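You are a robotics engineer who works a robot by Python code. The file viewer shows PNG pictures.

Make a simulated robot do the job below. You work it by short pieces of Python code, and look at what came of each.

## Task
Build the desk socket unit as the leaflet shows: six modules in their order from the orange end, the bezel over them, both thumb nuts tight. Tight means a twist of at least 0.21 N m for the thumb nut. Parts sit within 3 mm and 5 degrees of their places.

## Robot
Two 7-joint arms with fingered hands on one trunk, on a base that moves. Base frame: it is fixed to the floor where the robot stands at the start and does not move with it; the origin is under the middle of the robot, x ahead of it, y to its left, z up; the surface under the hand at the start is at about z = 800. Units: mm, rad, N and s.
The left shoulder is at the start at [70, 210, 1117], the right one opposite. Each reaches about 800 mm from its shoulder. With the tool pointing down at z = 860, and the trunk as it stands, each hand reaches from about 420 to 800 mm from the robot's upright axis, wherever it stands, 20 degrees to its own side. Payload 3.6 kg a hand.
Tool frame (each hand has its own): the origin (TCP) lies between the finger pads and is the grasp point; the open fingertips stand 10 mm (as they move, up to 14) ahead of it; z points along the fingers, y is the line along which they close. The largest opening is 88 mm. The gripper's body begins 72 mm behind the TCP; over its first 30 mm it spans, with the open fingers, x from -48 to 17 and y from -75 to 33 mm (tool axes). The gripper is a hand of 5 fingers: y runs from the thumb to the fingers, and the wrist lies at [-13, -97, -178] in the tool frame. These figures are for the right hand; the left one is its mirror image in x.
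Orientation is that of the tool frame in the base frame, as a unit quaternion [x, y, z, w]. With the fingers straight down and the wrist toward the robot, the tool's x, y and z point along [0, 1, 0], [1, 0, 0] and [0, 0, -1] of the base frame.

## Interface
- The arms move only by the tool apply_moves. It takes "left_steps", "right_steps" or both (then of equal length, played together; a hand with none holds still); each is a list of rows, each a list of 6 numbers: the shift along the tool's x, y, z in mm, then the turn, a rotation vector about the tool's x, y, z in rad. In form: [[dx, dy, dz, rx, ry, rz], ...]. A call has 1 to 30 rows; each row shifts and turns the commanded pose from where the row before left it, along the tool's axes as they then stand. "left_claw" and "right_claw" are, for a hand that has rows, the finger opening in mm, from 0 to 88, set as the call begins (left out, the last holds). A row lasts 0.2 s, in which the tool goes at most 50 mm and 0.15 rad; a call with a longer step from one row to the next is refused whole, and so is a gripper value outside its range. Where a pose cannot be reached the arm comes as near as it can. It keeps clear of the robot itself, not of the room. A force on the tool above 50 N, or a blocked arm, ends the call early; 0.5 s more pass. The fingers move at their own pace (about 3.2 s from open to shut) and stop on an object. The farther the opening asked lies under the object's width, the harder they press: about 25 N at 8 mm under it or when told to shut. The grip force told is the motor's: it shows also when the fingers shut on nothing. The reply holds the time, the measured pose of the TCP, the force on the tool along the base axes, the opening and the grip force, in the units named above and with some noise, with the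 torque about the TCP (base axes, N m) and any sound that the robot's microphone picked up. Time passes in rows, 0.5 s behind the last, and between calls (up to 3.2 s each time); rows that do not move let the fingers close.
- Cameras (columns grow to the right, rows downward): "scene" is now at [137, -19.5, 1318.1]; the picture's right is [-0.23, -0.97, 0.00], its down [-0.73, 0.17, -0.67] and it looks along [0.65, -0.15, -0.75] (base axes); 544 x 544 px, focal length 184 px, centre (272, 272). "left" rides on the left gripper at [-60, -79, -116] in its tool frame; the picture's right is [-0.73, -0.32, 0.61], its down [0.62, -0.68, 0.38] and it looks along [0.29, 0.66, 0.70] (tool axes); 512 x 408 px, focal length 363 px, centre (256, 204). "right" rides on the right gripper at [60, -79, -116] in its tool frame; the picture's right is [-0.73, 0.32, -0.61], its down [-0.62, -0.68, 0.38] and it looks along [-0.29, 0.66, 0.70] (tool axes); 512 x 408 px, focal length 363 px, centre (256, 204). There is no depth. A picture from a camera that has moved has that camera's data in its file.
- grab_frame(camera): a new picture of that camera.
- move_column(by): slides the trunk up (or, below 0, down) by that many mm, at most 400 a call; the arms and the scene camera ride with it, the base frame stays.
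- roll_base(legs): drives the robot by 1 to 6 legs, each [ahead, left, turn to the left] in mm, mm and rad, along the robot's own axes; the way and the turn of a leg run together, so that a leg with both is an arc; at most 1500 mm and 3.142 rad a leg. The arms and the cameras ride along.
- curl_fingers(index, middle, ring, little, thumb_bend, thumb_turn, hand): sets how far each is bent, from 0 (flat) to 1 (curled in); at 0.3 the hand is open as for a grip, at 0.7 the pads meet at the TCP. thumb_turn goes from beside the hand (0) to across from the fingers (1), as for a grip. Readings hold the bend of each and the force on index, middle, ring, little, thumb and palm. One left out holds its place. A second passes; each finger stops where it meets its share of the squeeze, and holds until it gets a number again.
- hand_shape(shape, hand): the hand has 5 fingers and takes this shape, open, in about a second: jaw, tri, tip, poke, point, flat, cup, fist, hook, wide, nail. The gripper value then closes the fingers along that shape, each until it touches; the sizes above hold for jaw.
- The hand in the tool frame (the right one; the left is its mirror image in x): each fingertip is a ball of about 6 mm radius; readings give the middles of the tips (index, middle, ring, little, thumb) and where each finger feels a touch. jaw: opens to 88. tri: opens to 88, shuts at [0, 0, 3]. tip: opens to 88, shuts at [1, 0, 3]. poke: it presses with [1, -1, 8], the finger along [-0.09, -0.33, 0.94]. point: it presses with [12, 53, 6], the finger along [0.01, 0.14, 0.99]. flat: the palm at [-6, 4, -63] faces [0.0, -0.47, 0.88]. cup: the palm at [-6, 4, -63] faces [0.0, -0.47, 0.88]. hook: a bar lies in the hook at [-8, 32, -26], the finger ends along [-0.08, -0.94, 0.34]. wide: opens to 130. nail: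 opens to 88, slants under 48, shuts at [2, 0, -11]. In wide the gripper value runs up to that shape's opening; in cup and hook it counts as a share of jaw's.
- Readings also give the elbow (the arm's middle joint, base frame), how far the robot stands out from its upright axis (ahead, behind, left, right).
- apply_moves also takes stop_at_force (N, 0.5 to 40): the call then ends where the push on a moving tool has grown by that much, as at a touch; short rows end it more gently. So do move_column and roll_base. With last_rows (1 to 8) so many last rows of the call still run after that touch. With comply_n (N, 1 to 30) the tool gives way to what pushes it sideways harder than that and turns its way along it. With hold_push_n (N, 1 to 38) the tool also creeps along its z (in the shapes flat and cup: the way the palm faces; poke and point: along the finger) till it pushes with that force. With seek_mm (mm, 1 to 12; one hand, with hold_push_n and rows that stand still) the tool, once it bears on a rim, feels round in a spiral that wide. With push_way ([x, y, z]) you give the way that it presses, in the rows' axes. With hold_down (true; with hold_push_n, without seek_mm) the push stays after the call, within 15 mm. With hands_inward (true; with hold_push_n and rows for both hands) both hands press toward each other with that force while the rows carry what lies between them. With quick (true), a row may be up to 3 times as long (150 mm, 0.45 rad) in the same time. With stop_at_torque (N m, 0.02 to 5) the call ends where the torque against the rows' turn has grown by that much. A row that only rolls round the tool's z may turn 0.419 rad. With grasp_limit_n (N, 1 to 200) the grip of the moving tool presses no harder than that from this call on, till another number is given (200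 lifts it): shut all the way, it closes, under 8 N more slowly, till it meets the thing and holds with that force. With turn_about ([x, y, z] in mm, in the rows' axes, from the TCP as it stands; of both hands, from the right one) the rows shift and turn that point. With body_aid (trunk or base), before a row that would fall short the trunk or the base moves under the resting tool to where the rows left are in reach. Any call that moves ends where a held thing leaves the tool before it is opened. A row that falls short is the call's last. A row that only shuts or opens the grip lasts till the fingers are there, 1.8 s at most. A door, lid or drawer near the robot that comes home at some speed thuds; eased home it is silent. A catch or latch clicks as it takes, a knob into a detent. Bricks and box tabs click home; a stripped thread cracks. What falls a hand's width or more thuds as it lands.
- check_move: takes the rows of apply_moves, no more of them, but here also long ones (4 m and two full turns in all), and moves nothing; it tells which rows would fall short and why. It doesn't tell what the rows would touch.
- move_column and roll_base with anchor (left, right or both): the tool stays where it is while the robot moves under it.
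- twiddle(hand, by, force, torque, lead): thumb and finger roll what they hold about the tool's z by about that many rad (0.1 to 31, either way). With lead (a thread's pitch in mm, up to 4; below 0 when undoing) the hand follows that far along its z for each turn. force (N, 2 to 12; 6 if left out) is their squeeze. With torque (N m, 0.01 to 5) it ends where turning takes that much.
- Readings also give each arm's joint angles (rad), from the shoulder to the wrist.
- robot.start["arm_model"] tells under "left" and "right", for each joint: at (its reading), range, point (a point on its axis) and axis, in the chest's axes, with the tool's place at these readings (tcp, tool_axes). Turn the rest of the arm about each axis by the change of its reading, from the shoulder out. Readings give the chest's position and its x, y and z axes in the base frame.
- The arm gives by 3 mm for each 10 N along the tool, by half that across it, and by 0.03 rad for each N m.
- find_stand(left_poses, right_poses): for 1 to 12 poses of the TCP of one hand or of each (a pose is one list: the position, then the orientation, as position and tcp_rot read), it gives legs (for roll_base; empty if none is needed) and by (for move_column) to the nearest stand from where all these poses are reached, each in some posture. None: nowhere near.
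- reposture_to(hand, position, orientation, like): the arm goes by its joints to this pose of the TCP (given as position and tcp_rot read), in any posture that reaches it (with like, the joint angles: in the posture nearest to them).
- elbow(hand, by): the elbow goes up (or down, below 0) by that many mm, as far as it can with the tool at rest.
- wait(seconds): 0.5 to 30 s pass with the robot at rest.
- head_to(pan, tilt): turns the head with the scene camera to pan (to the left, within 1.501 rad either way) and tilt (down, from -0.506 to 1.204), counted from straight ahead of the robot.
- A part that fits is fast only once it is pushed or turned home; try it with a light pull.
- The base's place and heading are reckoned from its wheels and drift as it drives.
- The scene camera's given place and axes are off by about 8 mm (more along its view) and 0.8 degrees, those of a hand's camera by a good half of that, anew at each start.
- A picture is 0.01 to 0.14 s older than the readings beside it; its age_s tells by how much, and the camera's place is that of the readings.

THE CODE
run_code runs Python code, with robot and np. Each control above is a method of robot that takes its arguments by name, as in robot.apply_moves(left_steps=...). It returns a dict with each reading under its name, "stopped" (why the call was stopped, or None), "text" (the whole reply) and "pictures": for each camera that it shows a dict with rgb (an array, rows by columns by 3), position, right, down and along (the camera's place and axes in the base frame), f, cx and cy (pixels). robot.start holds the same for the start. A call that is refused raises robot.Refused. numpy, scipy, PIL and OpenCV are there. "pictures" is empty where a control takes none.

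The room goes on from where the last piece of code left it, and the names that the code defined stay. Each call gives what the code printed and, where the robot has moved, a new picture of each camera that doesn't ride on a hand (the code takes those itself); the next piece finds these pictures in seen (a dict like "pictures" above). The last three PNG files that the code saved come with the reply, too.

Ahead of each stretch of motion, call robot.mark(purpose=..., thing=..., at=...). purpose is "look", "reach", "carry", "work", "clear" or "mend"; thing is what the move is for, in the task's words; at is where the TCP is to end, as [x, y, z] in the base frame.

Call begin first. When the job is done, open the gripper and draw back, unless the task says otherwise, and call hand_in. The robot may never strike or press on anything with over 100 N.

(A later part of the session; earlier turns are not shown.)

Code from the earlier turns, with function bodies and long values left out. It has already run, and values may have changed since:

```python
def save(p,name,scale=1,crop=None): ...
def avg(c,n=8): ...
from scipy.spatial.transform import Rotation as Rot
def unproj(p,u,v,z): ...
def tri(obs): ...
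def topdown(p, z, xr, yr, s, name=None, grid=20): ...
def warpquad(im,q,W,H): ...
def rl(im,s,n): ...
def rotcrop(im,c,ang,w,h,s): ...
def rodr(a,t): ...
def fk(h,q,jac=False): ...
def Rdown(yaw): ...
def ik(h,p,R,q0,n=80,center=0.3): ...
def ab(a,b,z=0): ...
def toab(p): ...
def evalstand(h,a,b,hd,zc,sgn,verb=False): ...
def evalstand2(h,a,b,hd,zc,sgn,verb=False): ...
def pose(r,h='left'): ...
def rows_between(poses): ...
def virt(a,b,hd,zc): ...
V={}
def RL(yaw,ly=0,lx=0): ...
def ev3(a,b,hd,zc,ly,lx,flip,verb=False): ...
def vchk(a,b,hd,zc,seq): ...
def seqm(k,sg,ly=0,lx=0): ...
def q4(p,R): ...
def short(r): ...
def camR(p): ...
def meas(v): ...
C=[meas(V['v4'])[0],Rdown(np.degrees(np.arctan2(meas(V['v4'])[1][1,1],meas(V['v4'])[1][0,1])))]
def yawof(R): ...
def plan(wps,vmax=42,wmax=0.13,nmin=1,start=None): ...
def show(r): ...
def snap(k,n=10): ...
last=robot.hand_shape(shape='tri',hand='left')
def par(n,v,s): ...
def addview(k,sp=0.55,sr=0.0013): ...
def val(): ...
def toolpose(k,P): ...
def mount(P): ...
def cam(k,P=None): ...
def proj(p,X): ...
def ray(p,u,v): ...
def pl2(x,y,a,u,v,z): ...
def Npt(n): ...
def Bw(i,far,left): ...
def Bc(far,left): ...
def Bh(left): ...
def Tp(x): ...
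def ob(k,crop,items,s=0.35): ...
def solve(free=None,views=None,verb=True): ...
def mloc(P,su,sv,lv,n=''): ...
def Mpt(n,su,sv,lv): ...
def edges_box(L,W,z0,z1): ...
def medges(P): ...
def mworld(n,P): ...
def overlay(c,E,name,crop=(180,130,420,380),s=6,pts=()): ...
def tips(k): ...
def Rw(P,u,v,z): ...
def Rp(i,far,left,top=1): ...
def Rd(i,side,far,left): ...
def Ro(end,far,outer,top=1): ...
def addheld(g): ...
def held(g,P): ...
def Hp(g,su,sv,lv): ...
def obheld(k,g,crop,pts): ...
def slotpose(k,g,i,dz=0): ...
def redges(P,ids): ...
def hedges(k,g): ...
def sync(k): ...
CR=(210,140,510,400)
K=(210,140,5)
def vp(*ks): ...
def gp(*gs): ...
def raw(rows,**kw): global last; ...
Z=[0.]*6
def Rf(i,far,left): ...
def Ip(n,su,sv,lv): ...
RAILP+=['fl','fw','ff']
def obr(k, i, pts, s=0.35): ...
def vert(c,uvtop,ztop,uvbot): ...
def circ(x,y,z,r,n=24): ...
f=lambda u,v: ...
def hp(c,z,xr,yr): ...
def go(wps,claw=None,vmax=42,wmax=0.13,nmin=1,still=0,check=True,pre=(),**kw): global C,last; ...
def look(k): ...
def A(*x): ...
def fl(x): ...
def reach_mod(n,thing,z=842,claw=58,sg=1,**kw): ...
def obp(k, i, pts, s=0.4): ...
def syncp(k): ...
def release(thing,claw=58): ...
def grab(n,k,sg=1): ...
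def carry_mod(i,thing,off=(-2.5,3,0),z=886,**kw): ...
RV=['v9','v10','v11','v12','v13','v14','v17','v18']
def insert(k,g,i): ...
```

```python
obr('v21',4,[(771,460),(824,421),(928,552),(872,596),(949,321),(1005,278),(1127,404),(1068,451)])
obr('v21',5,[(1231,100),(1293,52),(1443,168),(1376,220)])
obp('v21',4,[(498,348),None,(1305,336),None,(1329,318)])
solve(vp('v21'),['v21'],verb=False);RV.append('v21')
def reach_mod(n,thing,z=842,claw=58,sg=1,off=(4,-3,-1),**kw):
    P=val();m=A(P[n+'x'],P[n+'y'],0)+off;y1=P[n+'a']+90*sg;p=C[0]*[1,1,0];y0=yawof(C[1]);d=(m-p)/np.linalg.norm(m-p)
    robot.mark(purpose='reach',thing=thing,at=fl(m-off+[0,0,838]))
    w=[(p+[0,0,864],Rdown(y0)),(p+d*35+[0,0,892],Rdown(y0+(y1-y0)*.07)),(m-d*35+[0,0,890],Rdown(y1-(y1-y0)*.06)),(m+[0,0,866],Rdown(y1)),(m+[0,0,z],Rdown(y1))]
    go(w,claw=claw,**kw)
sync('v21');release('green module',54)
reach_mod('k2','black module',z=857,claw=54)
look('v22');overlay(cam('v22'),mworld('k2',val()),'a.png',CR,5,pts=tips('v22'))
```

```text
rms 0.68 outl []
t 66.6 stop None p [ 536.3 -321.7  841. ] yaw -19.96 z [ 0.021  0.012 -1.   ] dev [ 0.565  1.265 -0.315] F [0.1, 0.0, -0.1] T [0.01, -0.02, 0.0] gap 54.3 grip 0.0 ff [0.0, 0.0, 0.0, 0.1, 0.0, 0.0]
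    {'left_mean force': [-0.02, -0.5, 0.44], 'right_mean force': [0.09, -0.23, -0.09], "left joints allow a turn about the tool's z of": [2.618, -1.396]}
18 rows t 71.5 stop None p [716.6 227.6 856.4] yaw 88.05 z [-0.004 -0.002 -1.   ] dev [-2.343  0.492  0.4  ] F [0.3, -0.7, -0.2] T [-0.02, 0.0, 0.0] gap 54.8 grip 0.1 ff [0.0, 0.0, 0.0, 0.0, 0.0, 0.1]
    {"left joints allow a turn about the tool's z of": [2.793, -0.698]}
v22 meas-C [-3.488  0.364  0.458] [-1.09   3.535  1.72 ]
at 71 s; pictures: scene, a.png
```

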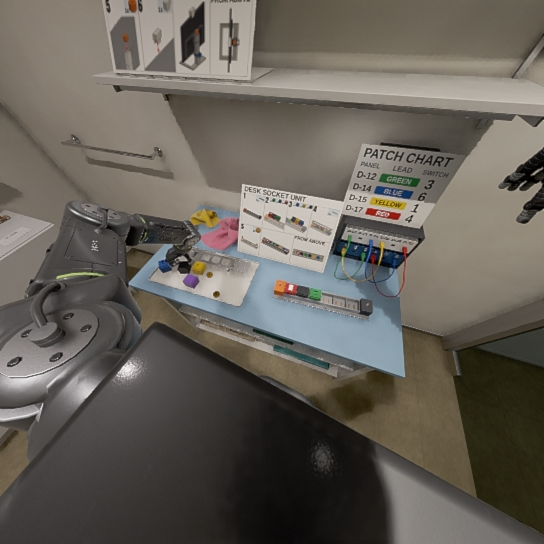

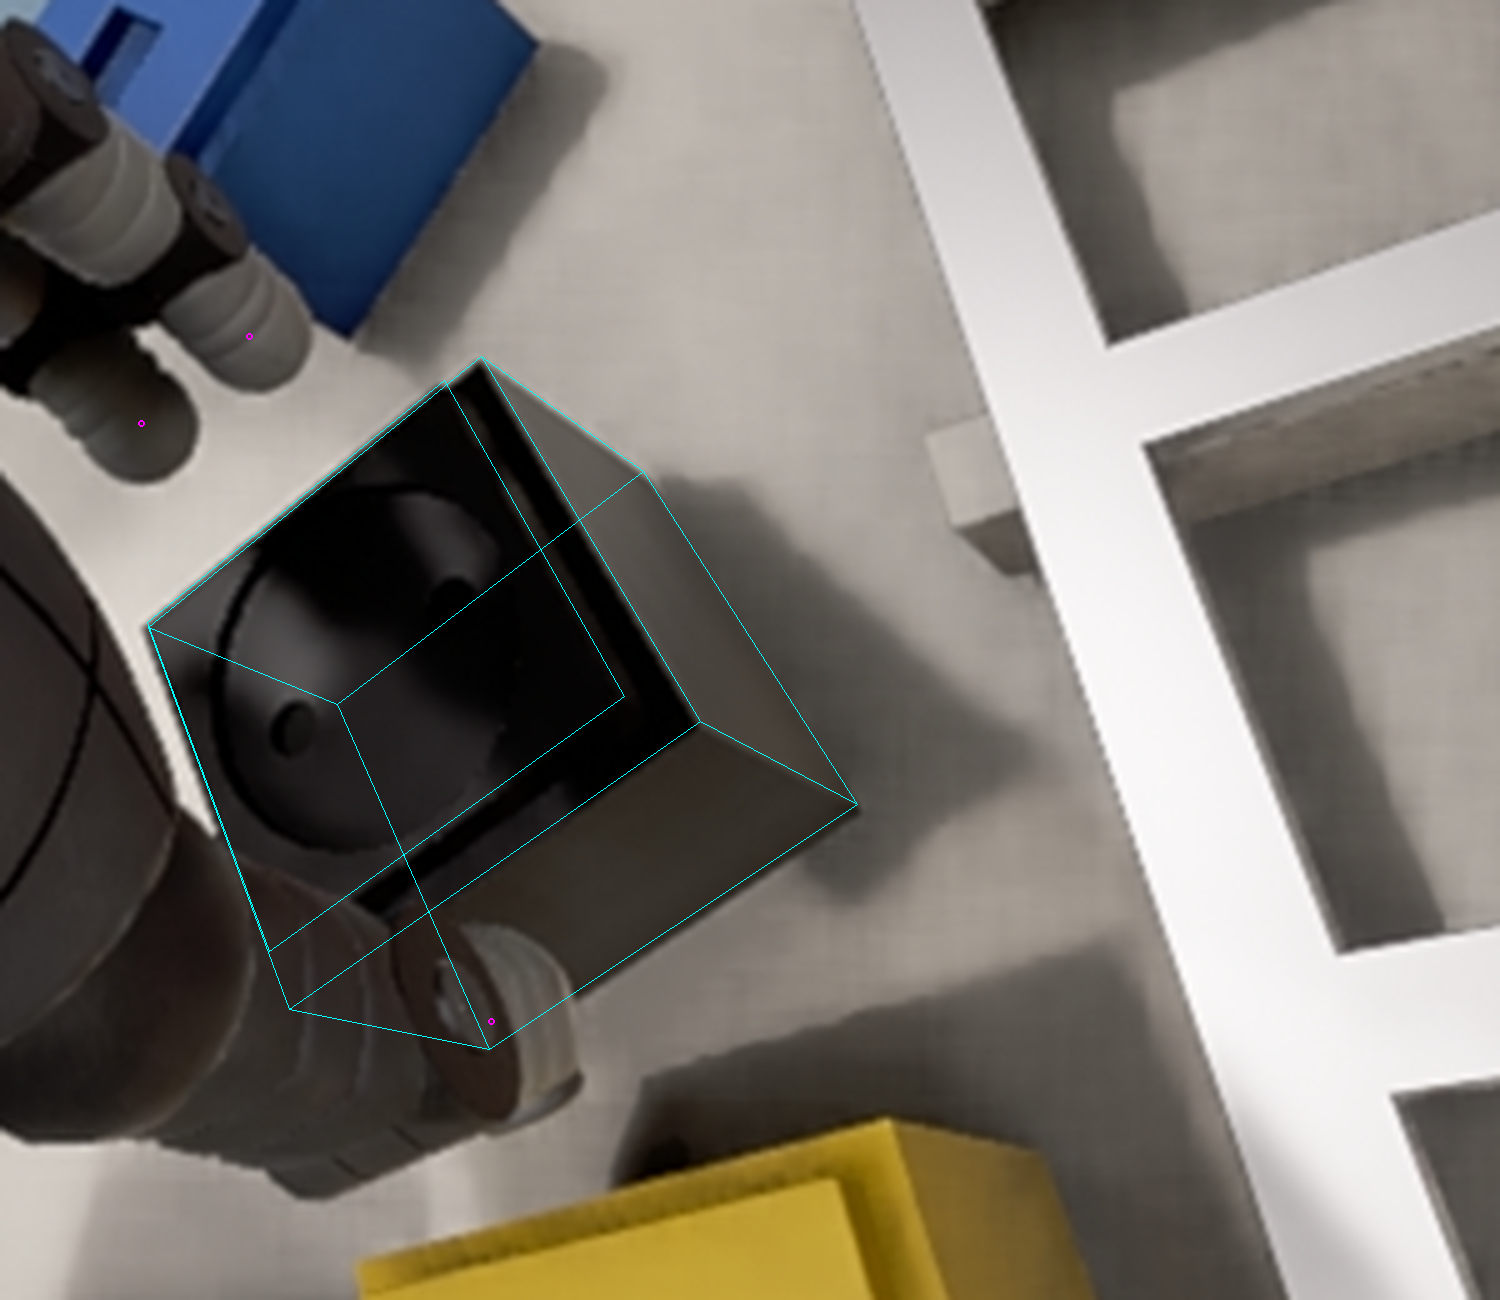

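```python
ob('v22',K,[('k2',1,1,1,482,357),('k2',1,1,0,642,474),('k2',1,-1,0,859,812),('k2',1,-1,1,701,728),('k2',-1,1,2,148,626),('blue',1,-1,0,541,44),('blue',-1,-1,0,349,340),('yellow',1,1,1,888,1116),('yellow',1,1,0,1043,1153),('yellow',1,1,2,834,1178),('yellow',-1,1,1,355,1264),(Bw(1,-1,-1),1107,350),(Bw(2,-1,1),1140,444),(Bw(2,-1,-1),1337,957),(Bw(3,-1,1),1392,1097)])
solve(verb=False)
def grab2(n,k,sg=1):
    c=cam(k);C[0]=c['tp'].copy();P=val();tgt=A(P[n+'x'],P[n+'y'],P['zt']+32.7);print('corr',tgt-C[0])
    Rn=rodr([0,0,1],np.radians(P[n+'a']+90*sg-yawof(c['tR'])))@C[1]
    go([(tgt+[0,0,11],Rn),(tgt,Rn)],vmax=12)
    raw([Z],left_claw=28)
grab2('k2','v22')
assert last['left_grip_force']>8
carry_mod(4,'black module',off=(-1.5,2,0))
look('v23');overlay(cam('v23'),[],'a.png',CR,5)
```

```text
rms 0.97 outl [('v1', "('yellow', 1, 1, 2)(858, 178)", [1.7, -1.2]), ('v1', "('k2', 1, 1, 2)(496, 438)", [0.6, -1.0]), ('v1', "('purple', 1, 1, 2)(986, 540)", [1.1, -0.5]), ('v1', "('purple', -1, 1, 0)(1115, 866)", [-1.0, 0.6]), ('v0', "('red', 1, -1, 2)(1125, 194)", [-1.7, 0.6]), ('v0', "('purple', -1, -1, 2)(702, 732)", [0.3, -1.4]), ('v0', '(985, 147)', [1.2, -1.0]), ('v5', '(745, 202)', [0.1, -1.1]), ('v6', "('red', -1, 1, 2)(450, 752)", [1.1, -0.8]), ('v10', '(356, 1107)', [-0.1, 1.4]), ('v11', '(634, 401)', [-0.2, 1.0]), ('v22', "('yellow', 1, 1, 0)(1043, 1153)", [-1.1, -0.3])]
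corr [ -0.599   1.88  -17.222]
4 rows t 72.6 stop None p [717.7 229.3 837. ] yaw 88.05 z [-0.004 -0.002 -1.   ] dev [ 2.654 -0.536 -1.645] F [0.1, 0.5, -0.3] T [-0.01, 0.01, 0.01] gap 54.8 grip 0.2 ff [0.0, 0.1, 0.0, 0.0, 0.1, 0.0]
    {"left joints allow a turn about the tool's z of": [2.618, -0.524]}
t 74.0 stop None p [717.8 229.4 837. ] yaw 88.05 z [-0.004 -0.002 -1.   ] dev [ 2.754 -0.436 -1.645] F [0.1, 0.5, -0.2] T [-0.01, -0.02, -0.01] gap 32.3 grip 17.0 ff [11.0, 10.1, 0.0, 0.1, 21.2, 0.1]
    {'left_mean force': [0.22, -0.04, -0.27], 'left_touch': [[-7.1, 21.2, 3.5], [7.6, 21.6, 3.2], None, None, [-0.2, -22.0, 3.0]], 'right_mean force': [-0.03, 0.03, 0.13], "left joints allow a turn about the tool's z of": [2.618, -0.524]}
19 rows t 79.1 stop None p [ 520.3 -366.8  886.2] yaw -18.80 z [-0.003 -0.002 -1.   ] dev [ 4.205 -1.003  0.2  ] F [0.5, 0.3, -0.4] T [-0.01, 0.0, 0.01] gap 33.7 grip 17.1 ff [8.6, 8.6, 0.0, 0.0, 17.3, 0.0]
    {'left_touch': [[-7.1, 21.0, 3.0], [8.4, 20.8, 3.4], None, None, [-0.3, -20.8, 2.3]], "left joints allow a turn about the tool's z of": [2.618, -1.222]}
v23 meas-C [ 3.664 -1.19   0.064] [-1.784  2.283  2.087]
at 79 s; pictures: scene, a.png
```

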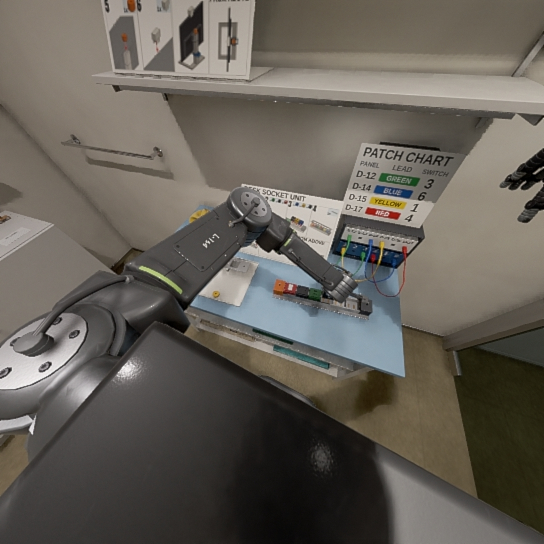

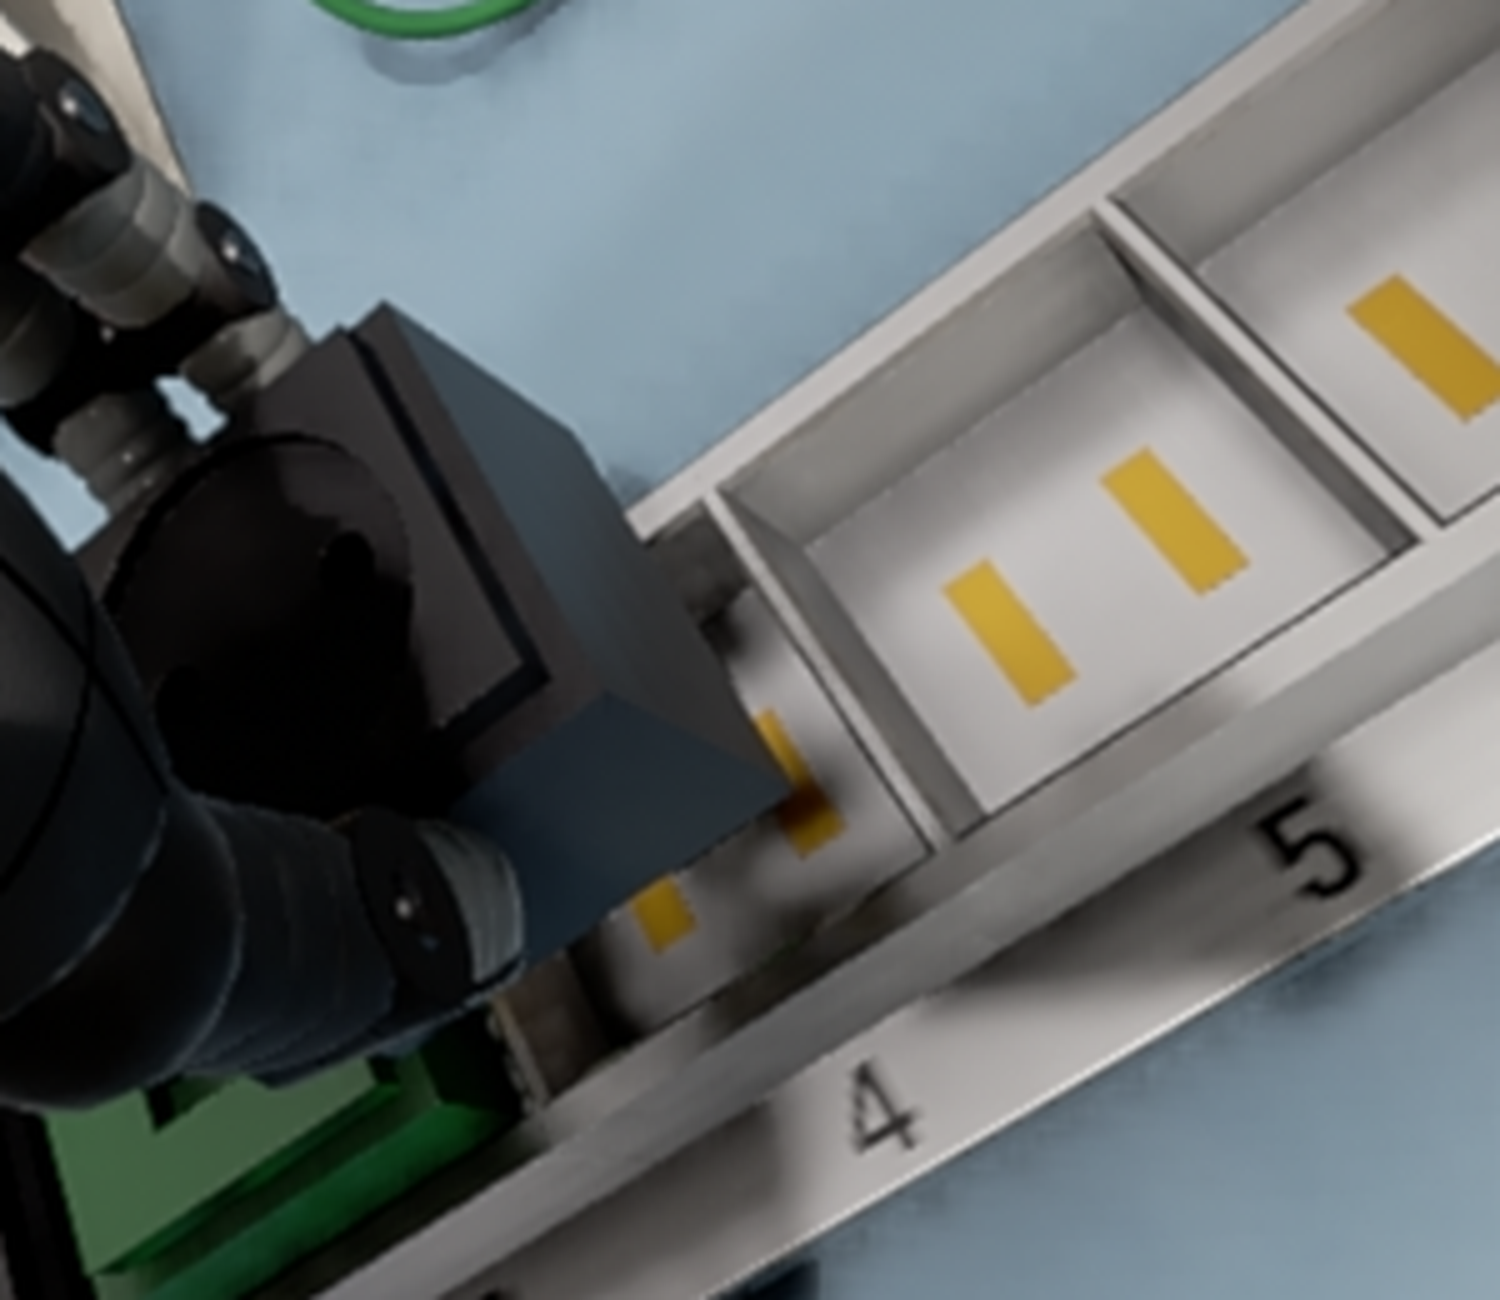

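```python
obr('v23',5,[(941,587),(986,557),(1080,678),(1032,710),(1099,478),(1146,446),(1253,565),(1202,599)])
obr('v23',6,[(1344,308),(1396,272),None,(1467,424)])
obr('v23',4,[None,None,(699,929),(657,955),None,None,(848,828),(803,858)])
obp('v23',5,[(717,484),(1091,206),(1421,542),(1110,194),(1442,529)])
ob('v23',K,[(Rp(4,1,-1),701,496),(Rp(4,-1,-1),937,851),(Rp(5,-1,1),957,840)])
obheld('v23','g4',K,[(340,326),(385,299),(571,431),(794,789),(609,692),(522,664)])
pt=insert('v23','g4',4)
look('v24');overlay(cam('v24'),[],'a.png',CR,5)
```

```text
rms 0.72 outl [('v9', '(862, 750)', [0.5, -1.0]), ('v10', '(356, 1107)', [-0.1, 1.4]), ('v11', '(634, 401)', [-0.2, 1.0])]
held [ 0.573 -0.082 32.149] [-0.034 -0.059 -0.109] target [ 517.504 -368.406  841.576] yaw -18.98460045019412 [-0.     0.001 -1.   ] now [ 519.701 -367.318  885.926] -18.719901442460845 [-0.002 -0.002 -1.   ]
12 rows t 81.3 stop stopped in row 9 (left hand): the force on the tool changed by as much as was asked; the commanded pose now lies on the row's line, as far along as the tool got p [ 517.  -367.5  860.2] yaw -19.22 z [ 0.008 -0.004 -1.   ] dev [-0.504  0.906 21.624] F [-0.2, 0.7, 0.0] T [-0.02, -0.02, -0.01] gap 33.4 grip 16.8 ff [9.2, 8.7, 0.0, 0.0, 17.8, 0.1]
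    {'left_touch': [[-8.1, 20.6, 2.8], [7.7, 20.8, 3.9], None, None, [-0.7, -21.3, 2.0]], "left joints allow a turn about the tool's z of": [1.396, -1.222], 'stopped in row 9 (left hand)': "the force on the tool changed by as much as was asked; the commanded pose now lies on the row's line, as far along as the tool got"}
height above seat 18.623975388229383
v24 meas-C [-0.708  0.6   21.924] [-3.962 -7.453 -4.658]
at 81 s; pictures: scene, a.png
```

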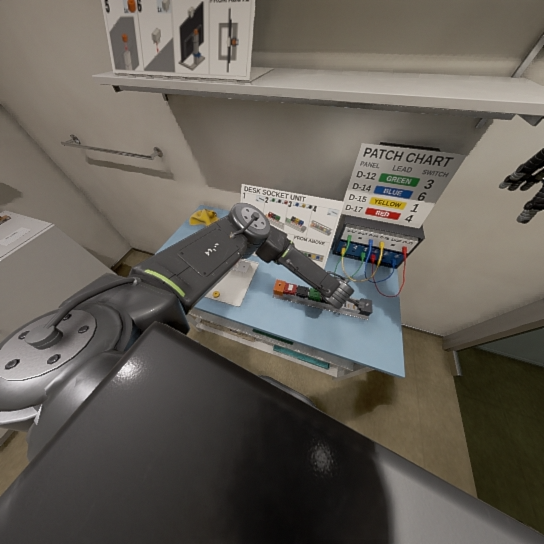

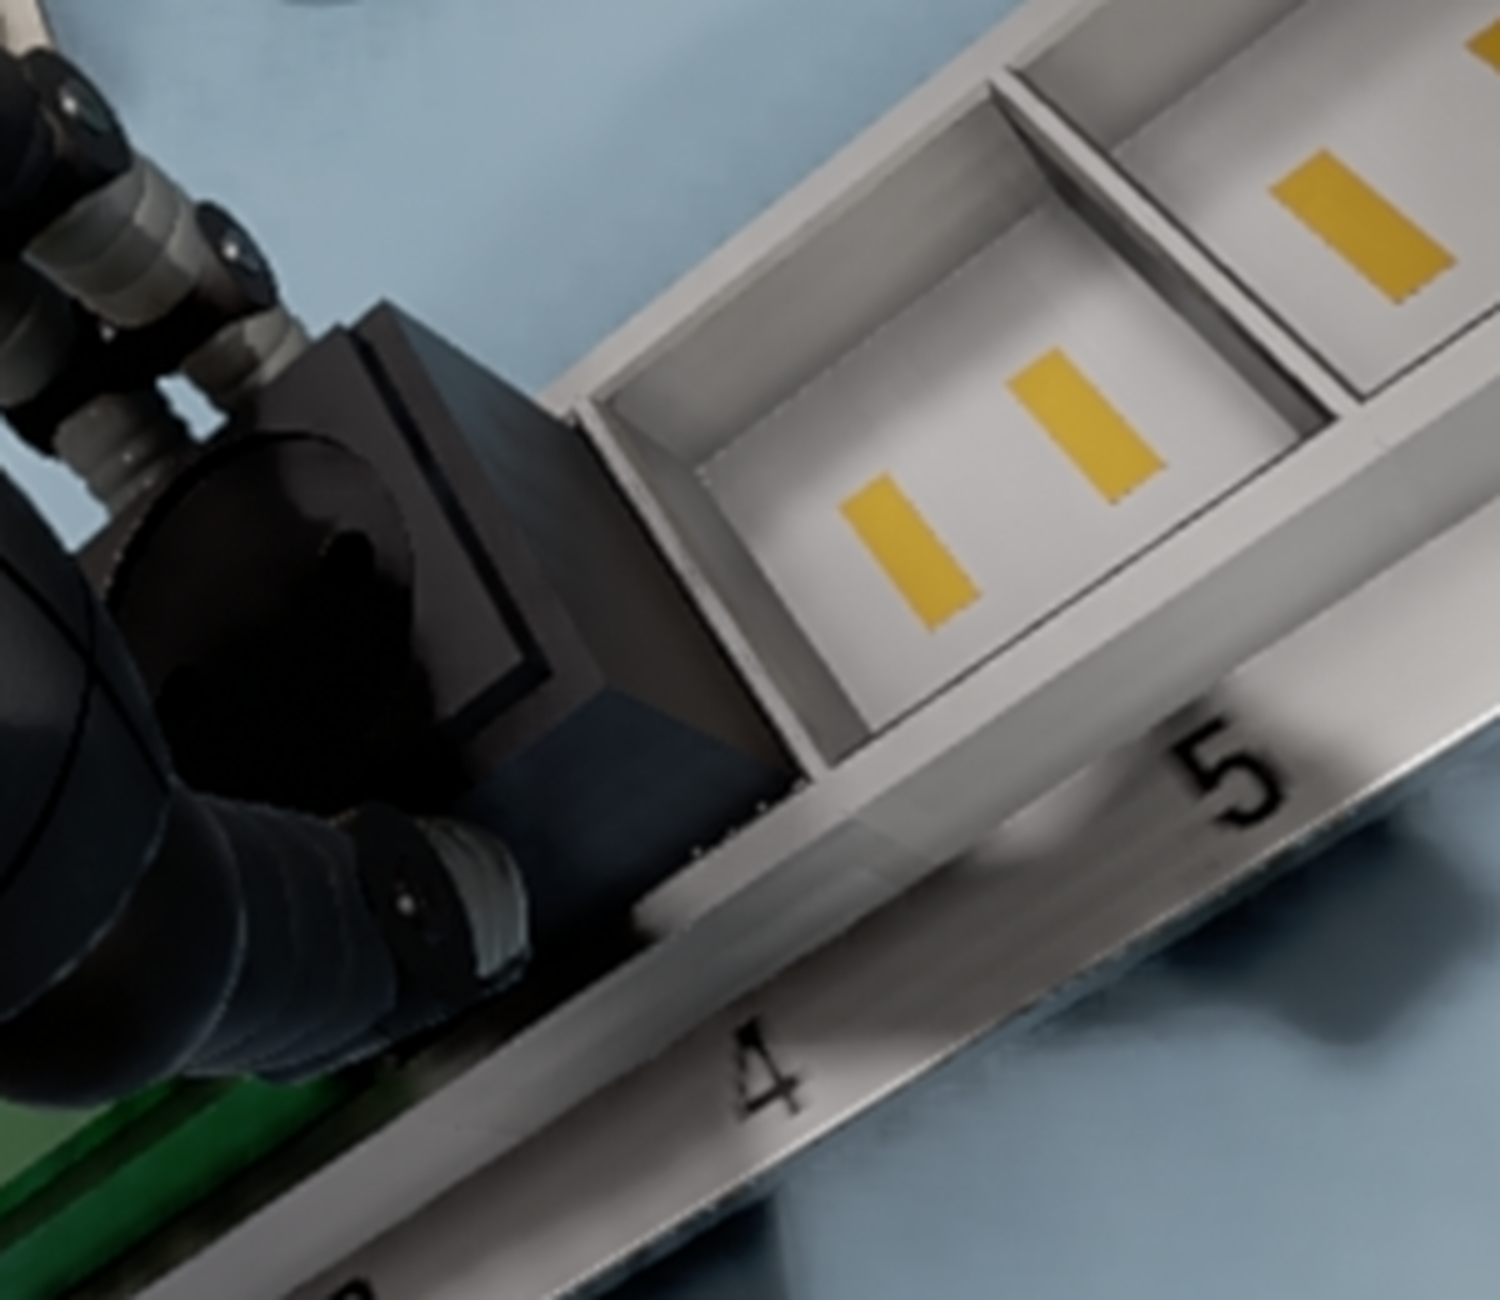

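```python
obr('v24',5,[(836,505),(885,471),(984,597),(933,633),(1002,382),(1055,345),(1169,466),(1113,506)])
obr('v24',6,[(1266,190),(1324,147),(1458,261),(1397,304)])
obp('v24',5,[(591,396),(985,79),(1339,421),(1005,64),(1362,405)])
ob('v24',K,[(Rp(4,1,-1),572,410),(Rp(5,-1,1),830,771)])
obheld('v24','g4b',K,[(340,324),(385,297),(573,428),(796,786),(610,688),(524,659)])
RV.append('v24');solve(RAILP+vp('v23','v24')+gp('g4','g4b'),verb=False,views=RV+['v3','v4'])
pt,Rt=slotpose('v24','g4b',4,dz=2)
def relbottom(k,g,i):
    P=val();c=cam(k);t,Q=held(g,P);Rr=rodr([0,0,1],np.radians(P['ra']))
    print('bottom rel bay',Rr.T@(c['tp']+c['tR']@t-Rw(P,0,(3.5-i)*P['pitch'],P['rw'])),np.degrees(Rot.from_matrix(Rr.T@c['tR']@Q@rodr([0,0,1],np.pi/2)).as_rotvec()))
relbottom('v24','g4b',4)
```

```text
rms 0.72 outl [('v9', '(862, 750)', [0.5, -1.0]), ('v10', '(356, 1107)', [-0.1, 1.4]), ('v11', '(634, 401)', [-0.2, 1.0])]
held [ 0.274 -0.049 32.16 ] [ 0.073 -0.22  -0.286] target [ 517.488 -368.18   841.581] yaw -19.161932296413152 [ 0.002  0.003 -1.   ] now [ 517.583 -367.733  860.095] -19.28165408874419 [ 0.007 -0.001 -1.   ]
bottom rel bay [ 0.131  0.357 -1.496] [-0.172 -0.33  -0.12 ]
at 81 s; pictures: none, as the robot has not moved
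```

```python
sync('v24')
go([(pt+[0.2,0,17.5],Rt),(pt+[0.2,0,-3],Rt)],vmax=3.5,stop_at_force=7)
print(last['left_position'][2]-pt[2])
look('v25');overlay(cam('v25'),[],'a.png',CR,5)
```

```text
9 rows t 83.4 stop None p [ 518.4 -368.6  841. ] yaw -18.71 z [-0.002  0.006 -1.   ] dev [ 0.712 -0.42   2.419] F [-0.3, -2.3, 5.0] T [-0.03, -0.02, -0.04] gap 33.8 grip 17.6 ff [8.8, 8.6, 0.1, 0.0, 17.4, 0.1]
    {'left_touch': [[-8.1, 21.1, 3.4], [7.3, 21.2, 2.7], None, None, [-0.9, -21.0, 2.3]], "left joints allow a turn about the tool's z of": [2.443, -1.222]}
-0.5807926396710172
v25 meas-C [-0.431 -0.001  2.403] [4.036 3.11  6.698]
at 83 s; pictures: scene, a.png
```

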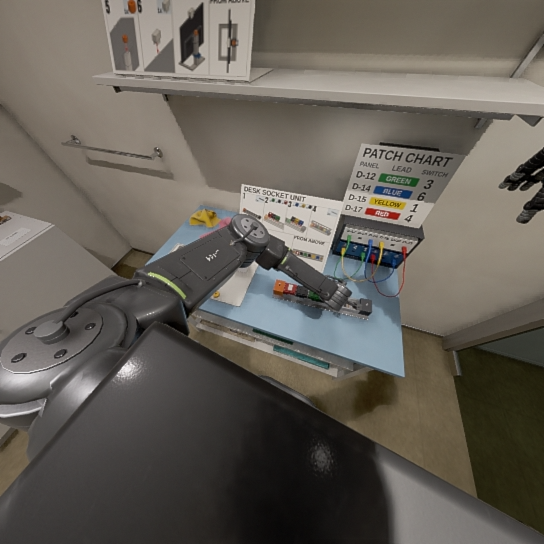

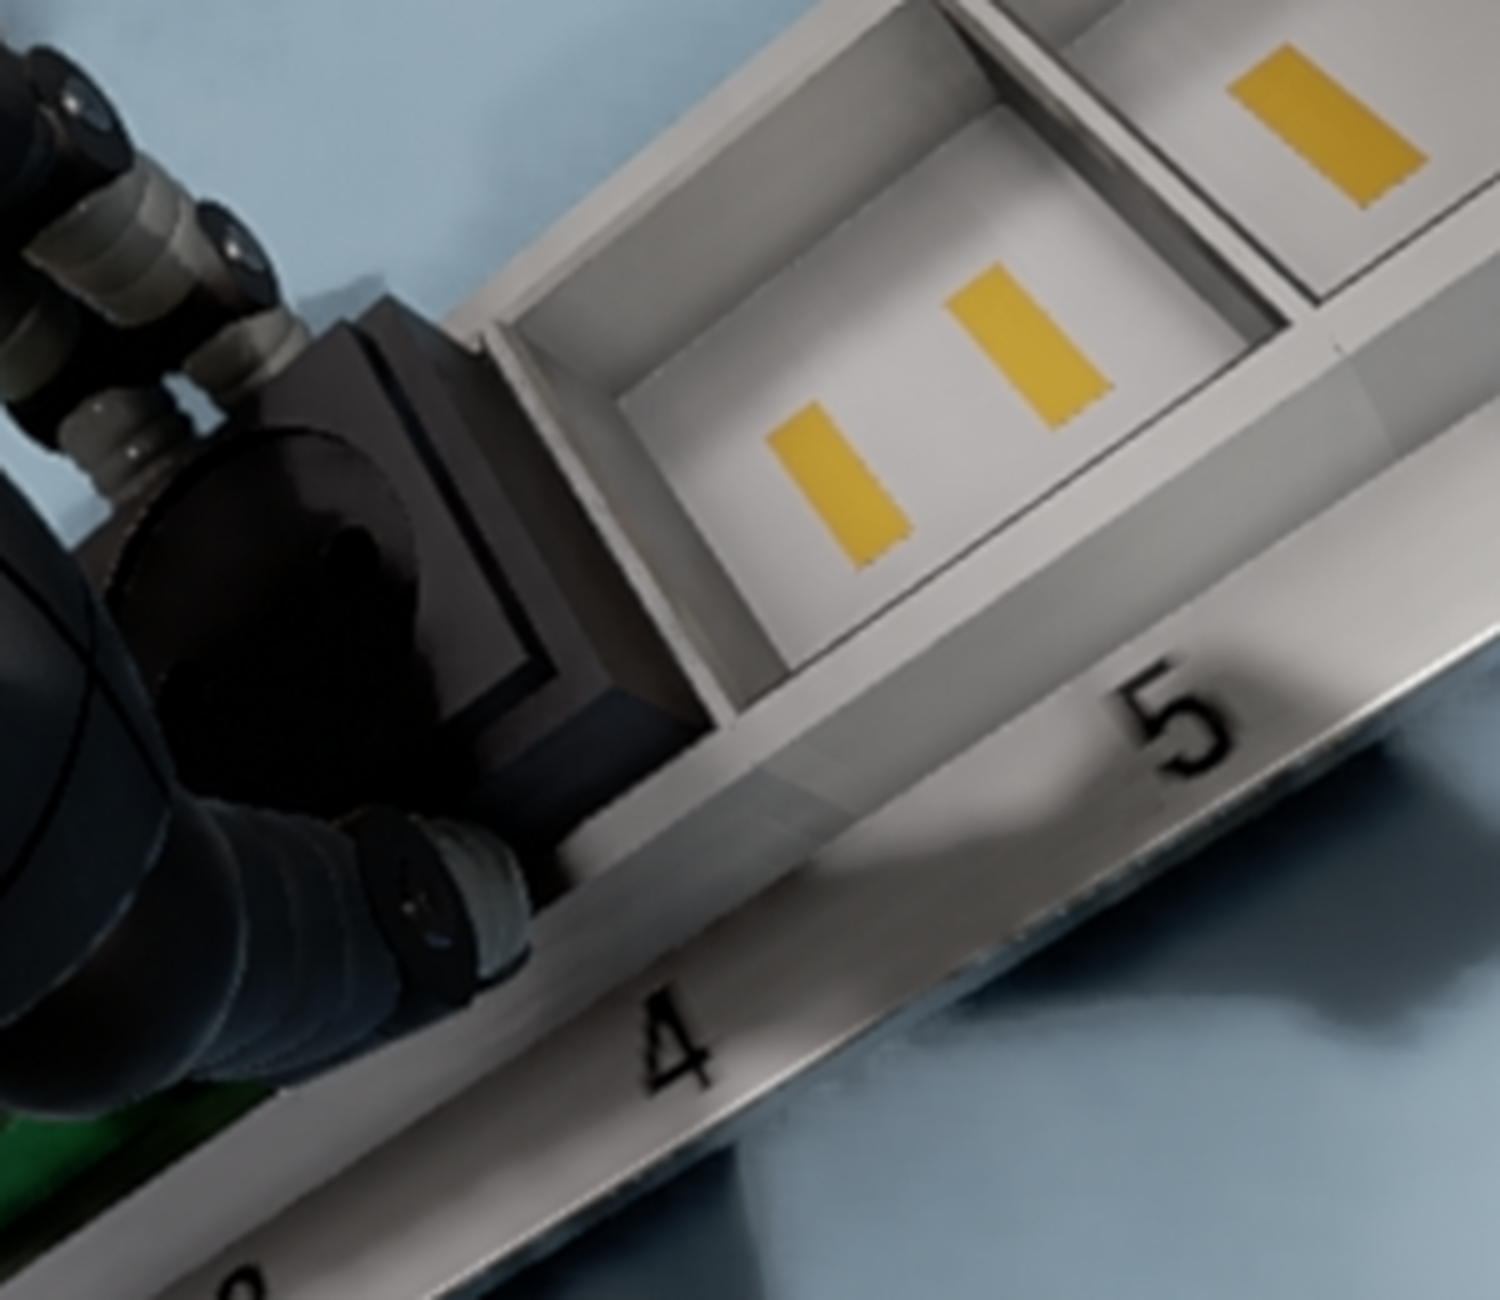

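```python
robot.mark(purpose='clear',thing='black module',at=fl(pt))
go([(C[0]+[0,0,2.8],C[1])],claw=58,still=1)
reach_mod('yellow','yellow module',z=840.5,off=(2,-1,0))
look('v26');overlay(cam('v26'),mworld('yellow',val()),'a.png',CR,5,pts=tips('v26'))
```

```text
2 rows t 84.3 stop None p [ 516.7 -366.8  840.6] yaw -18.80 z [-0.006  0.008 -1.   ] dev [-0.988  1.38  -0.781] F [-0.1, 0.6, 0.0] T [-0.01, 0.01, 0.02] gap 46.4 grip 0.0 ff [0.0, 0.1, 0.0, 0.1, 0.1, 0.0]
    {"left joints allow a turn about the tool's z of": [2.443, -1.222]}
18 rows t 89.0 stop None p [703.3 163.9 842.5] yaw 74.37 z [-0.004  0.001 -1.   ] dev [-4.173  1.308  2.   ] F [0.5, 0.4, -0.5] T [0.07, 0.03, 0.02] gap 58.4 grip 0.0 ff [0.0, 0.0, 0.1, 0.0, 0.0, 0.0]
    {"left joints allow a turn about the tool's z of": [2.967, -0.873]}
v26 meas-C [-4.672  1.804  1.461] [1.03  3.465 1.918]
at 89 s; pictures: scene, a.png
```

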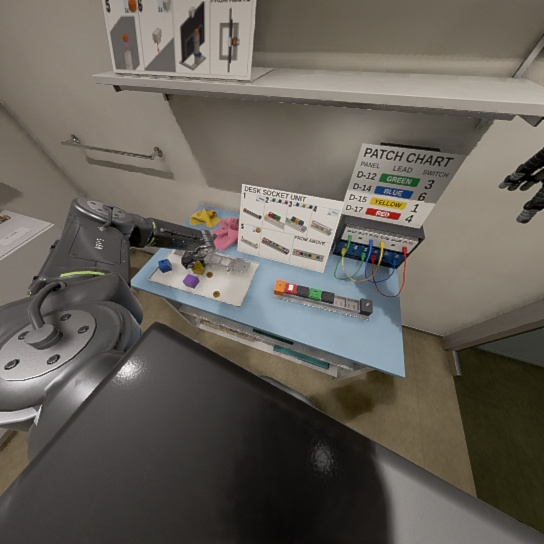

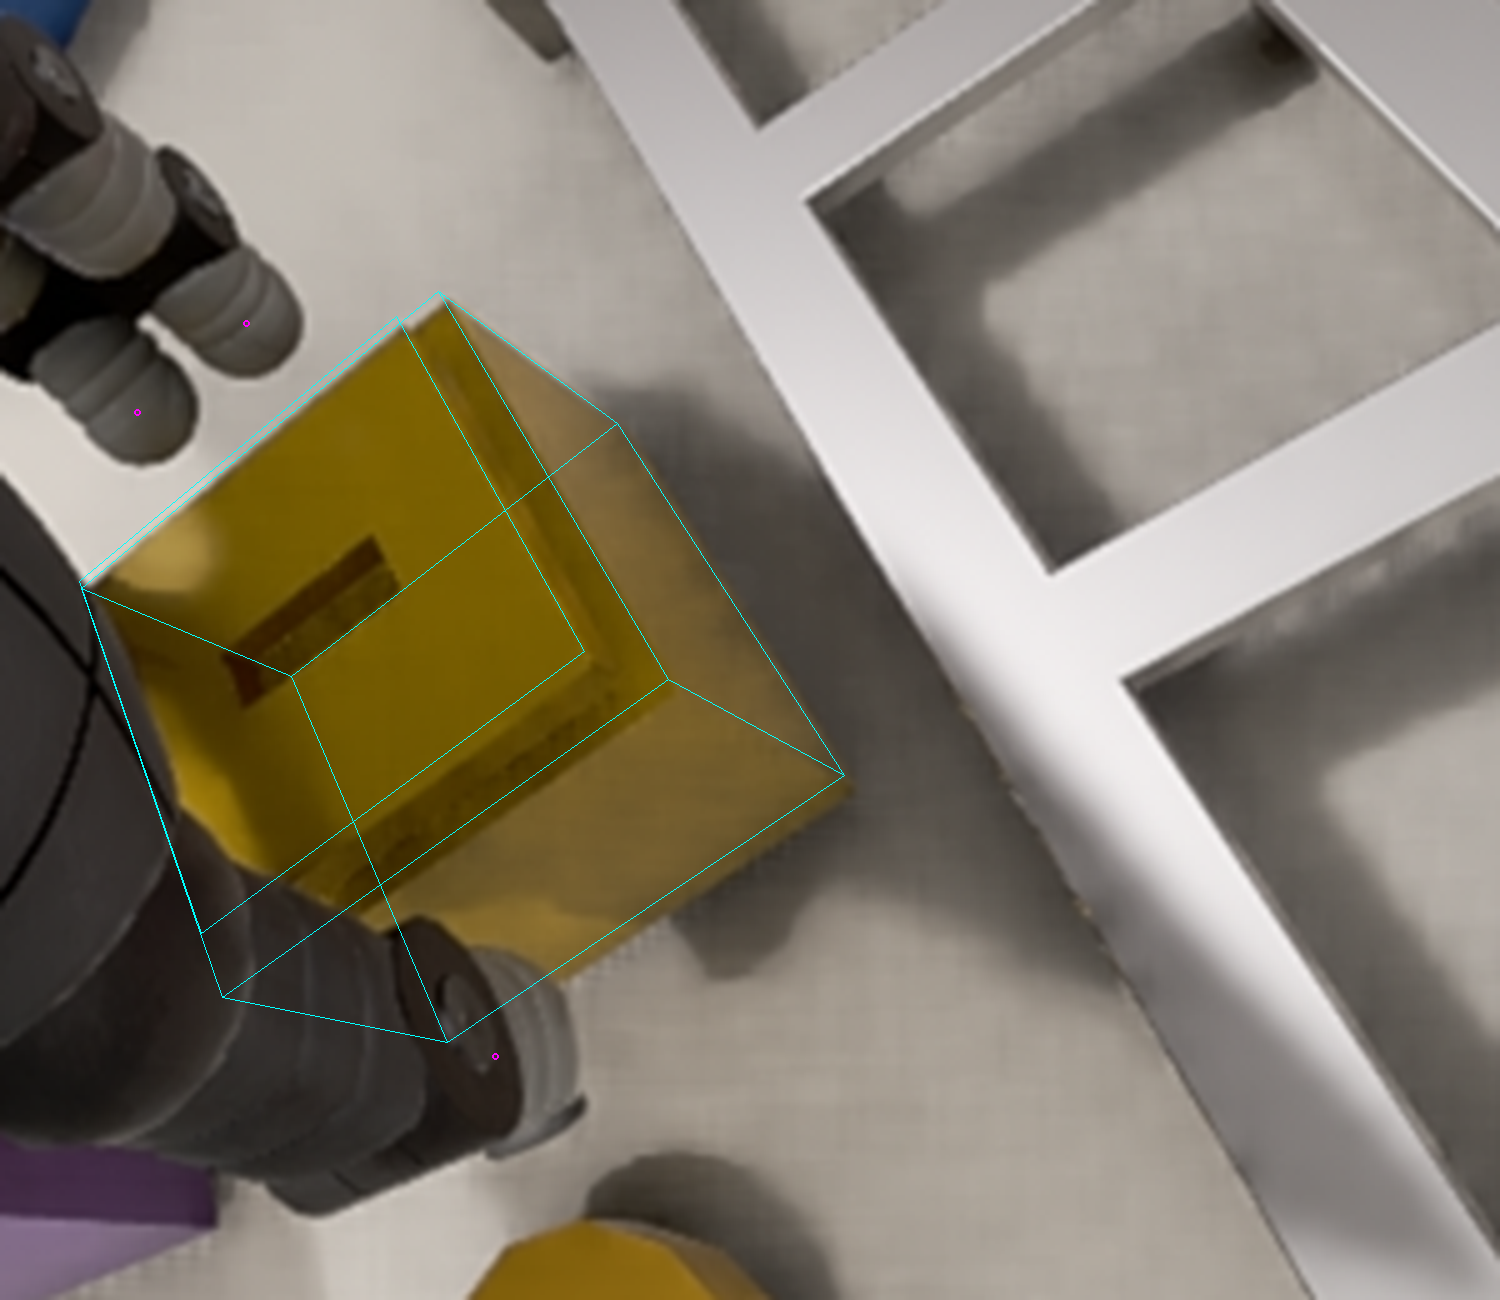

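```python
ob('v26',K,[('yellow',1,1,1,447,301),('yellow',1,1,2,403,326),('yellow',1,1,0,623,433),('yellow',1,-1,0,854,789),('yellow',1,-1,1,678,690),(Bw(2,-1,-1),757,133),(Bw(3,-1,1),802,201),(Bw(3,-1,-1),1052,578),(Bw(4,-1,1),1118,681)])
solve(verb=False)
grab('yellow','v26')
assert last['left_grip_force']>8
carry_mod(5,'yellow module',off=(-3.5,1,0))
look('v27');overlay(cam('v27'),[],'a.png',CR,5);save(V['v27'],'b.png',2.5)
```

```text
rms 0.94 outl [('v1', "('yellow', 1, 1, 2)(858, 178)", [1.7, -1.2]), ('v1', "('k2', 1, 1, 2)(496, 438)", [0.6, -1.0]), ('v1', "('purple', 1, 1, 2)(986, 540)", [1.1, -0.5]), ('v1', "('purple', -1, 1, 0)(1115, 866)", [-1.0, 0.6]), ('v0', "('red', 1, -1, 2)(1125, 194)", [-1.7, 0.7]), ('v0', "('purple', -1, -1, 2)(702, 732)", [0.3, -1.4]), ('v0', '(985, 147)', [1.3, -1.1]), ('v5', '(745, 202)', [0.0, -1.1]), ('v6', "('red', -1, 1, 2)(450, 752)", [1.1, -0.7]), ('v6', "('red', 1, -1, 2)(1043, 850)", [-1.0, -0.7]), ('v9', '(862, 750)', [0.5, -1.0]), ('v9', '(1227, 623)', [-0.1, 1.4]), ('v10', '(356, 1107)', [-0.1, 1.4]), ('v22', "('yellow', 1, 1, 0)(1043, 1153)", [-1.1, -0.3])]
corr [ 2.434 -1.925 -3.541]
3 rows t 90.1 stop None p [706.7 162.5 838.7] yaw 74.37 z [-0.004  0.001 -1.   ] dev [ 1.223 -0.777 -0.064] F [-0.1, -0.3, -0.4] T [0.02, -0.01, -0.01] gap 34.4 grip 24.0 ff [10.4, 11.4, 0.1, 0.0, 21.9, 0.0]
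    {'left_mean force': [0.1, 0.34, -0.3], 'left_touch': [[-6.9, 22.9, 2.5], [7.0, 22.0, 3.1], None, None, [-0.4, -19.6, 2.2]], 'right_mean force': [-0.11, 0.24, 0.17], "left joints allow a turn about the tool's z of": [2.793, -0.873]}
19 rows t 95.1 stop None p [ 502.7 -415.1  885.3] yaw -18.64 z [-0.001  0.002 -1.   ] dev [ 4.674 -2.073 -0.7  ] F [0.0, -1.0, -0.8] T [0.0, 0.0, 0.01] gap 33.2 grip 16.6 ff [8.5, 8.0, 0.0, 0.0, 16.5, 0.0]
    {'left_touch': [[-6.7, 20.6, 2.6], [6.4, 20.5, 3.0], None, None, [0.1, -20.5, 3.3]], "left joints allow a turn about the tool's z of": [1.222, -0.873]}
v27 meas-C [ 4.728 -1.984 -1.096] [3.385 1.049 4.452]
at 95 s; pictures: scene, a.png, b.png
```

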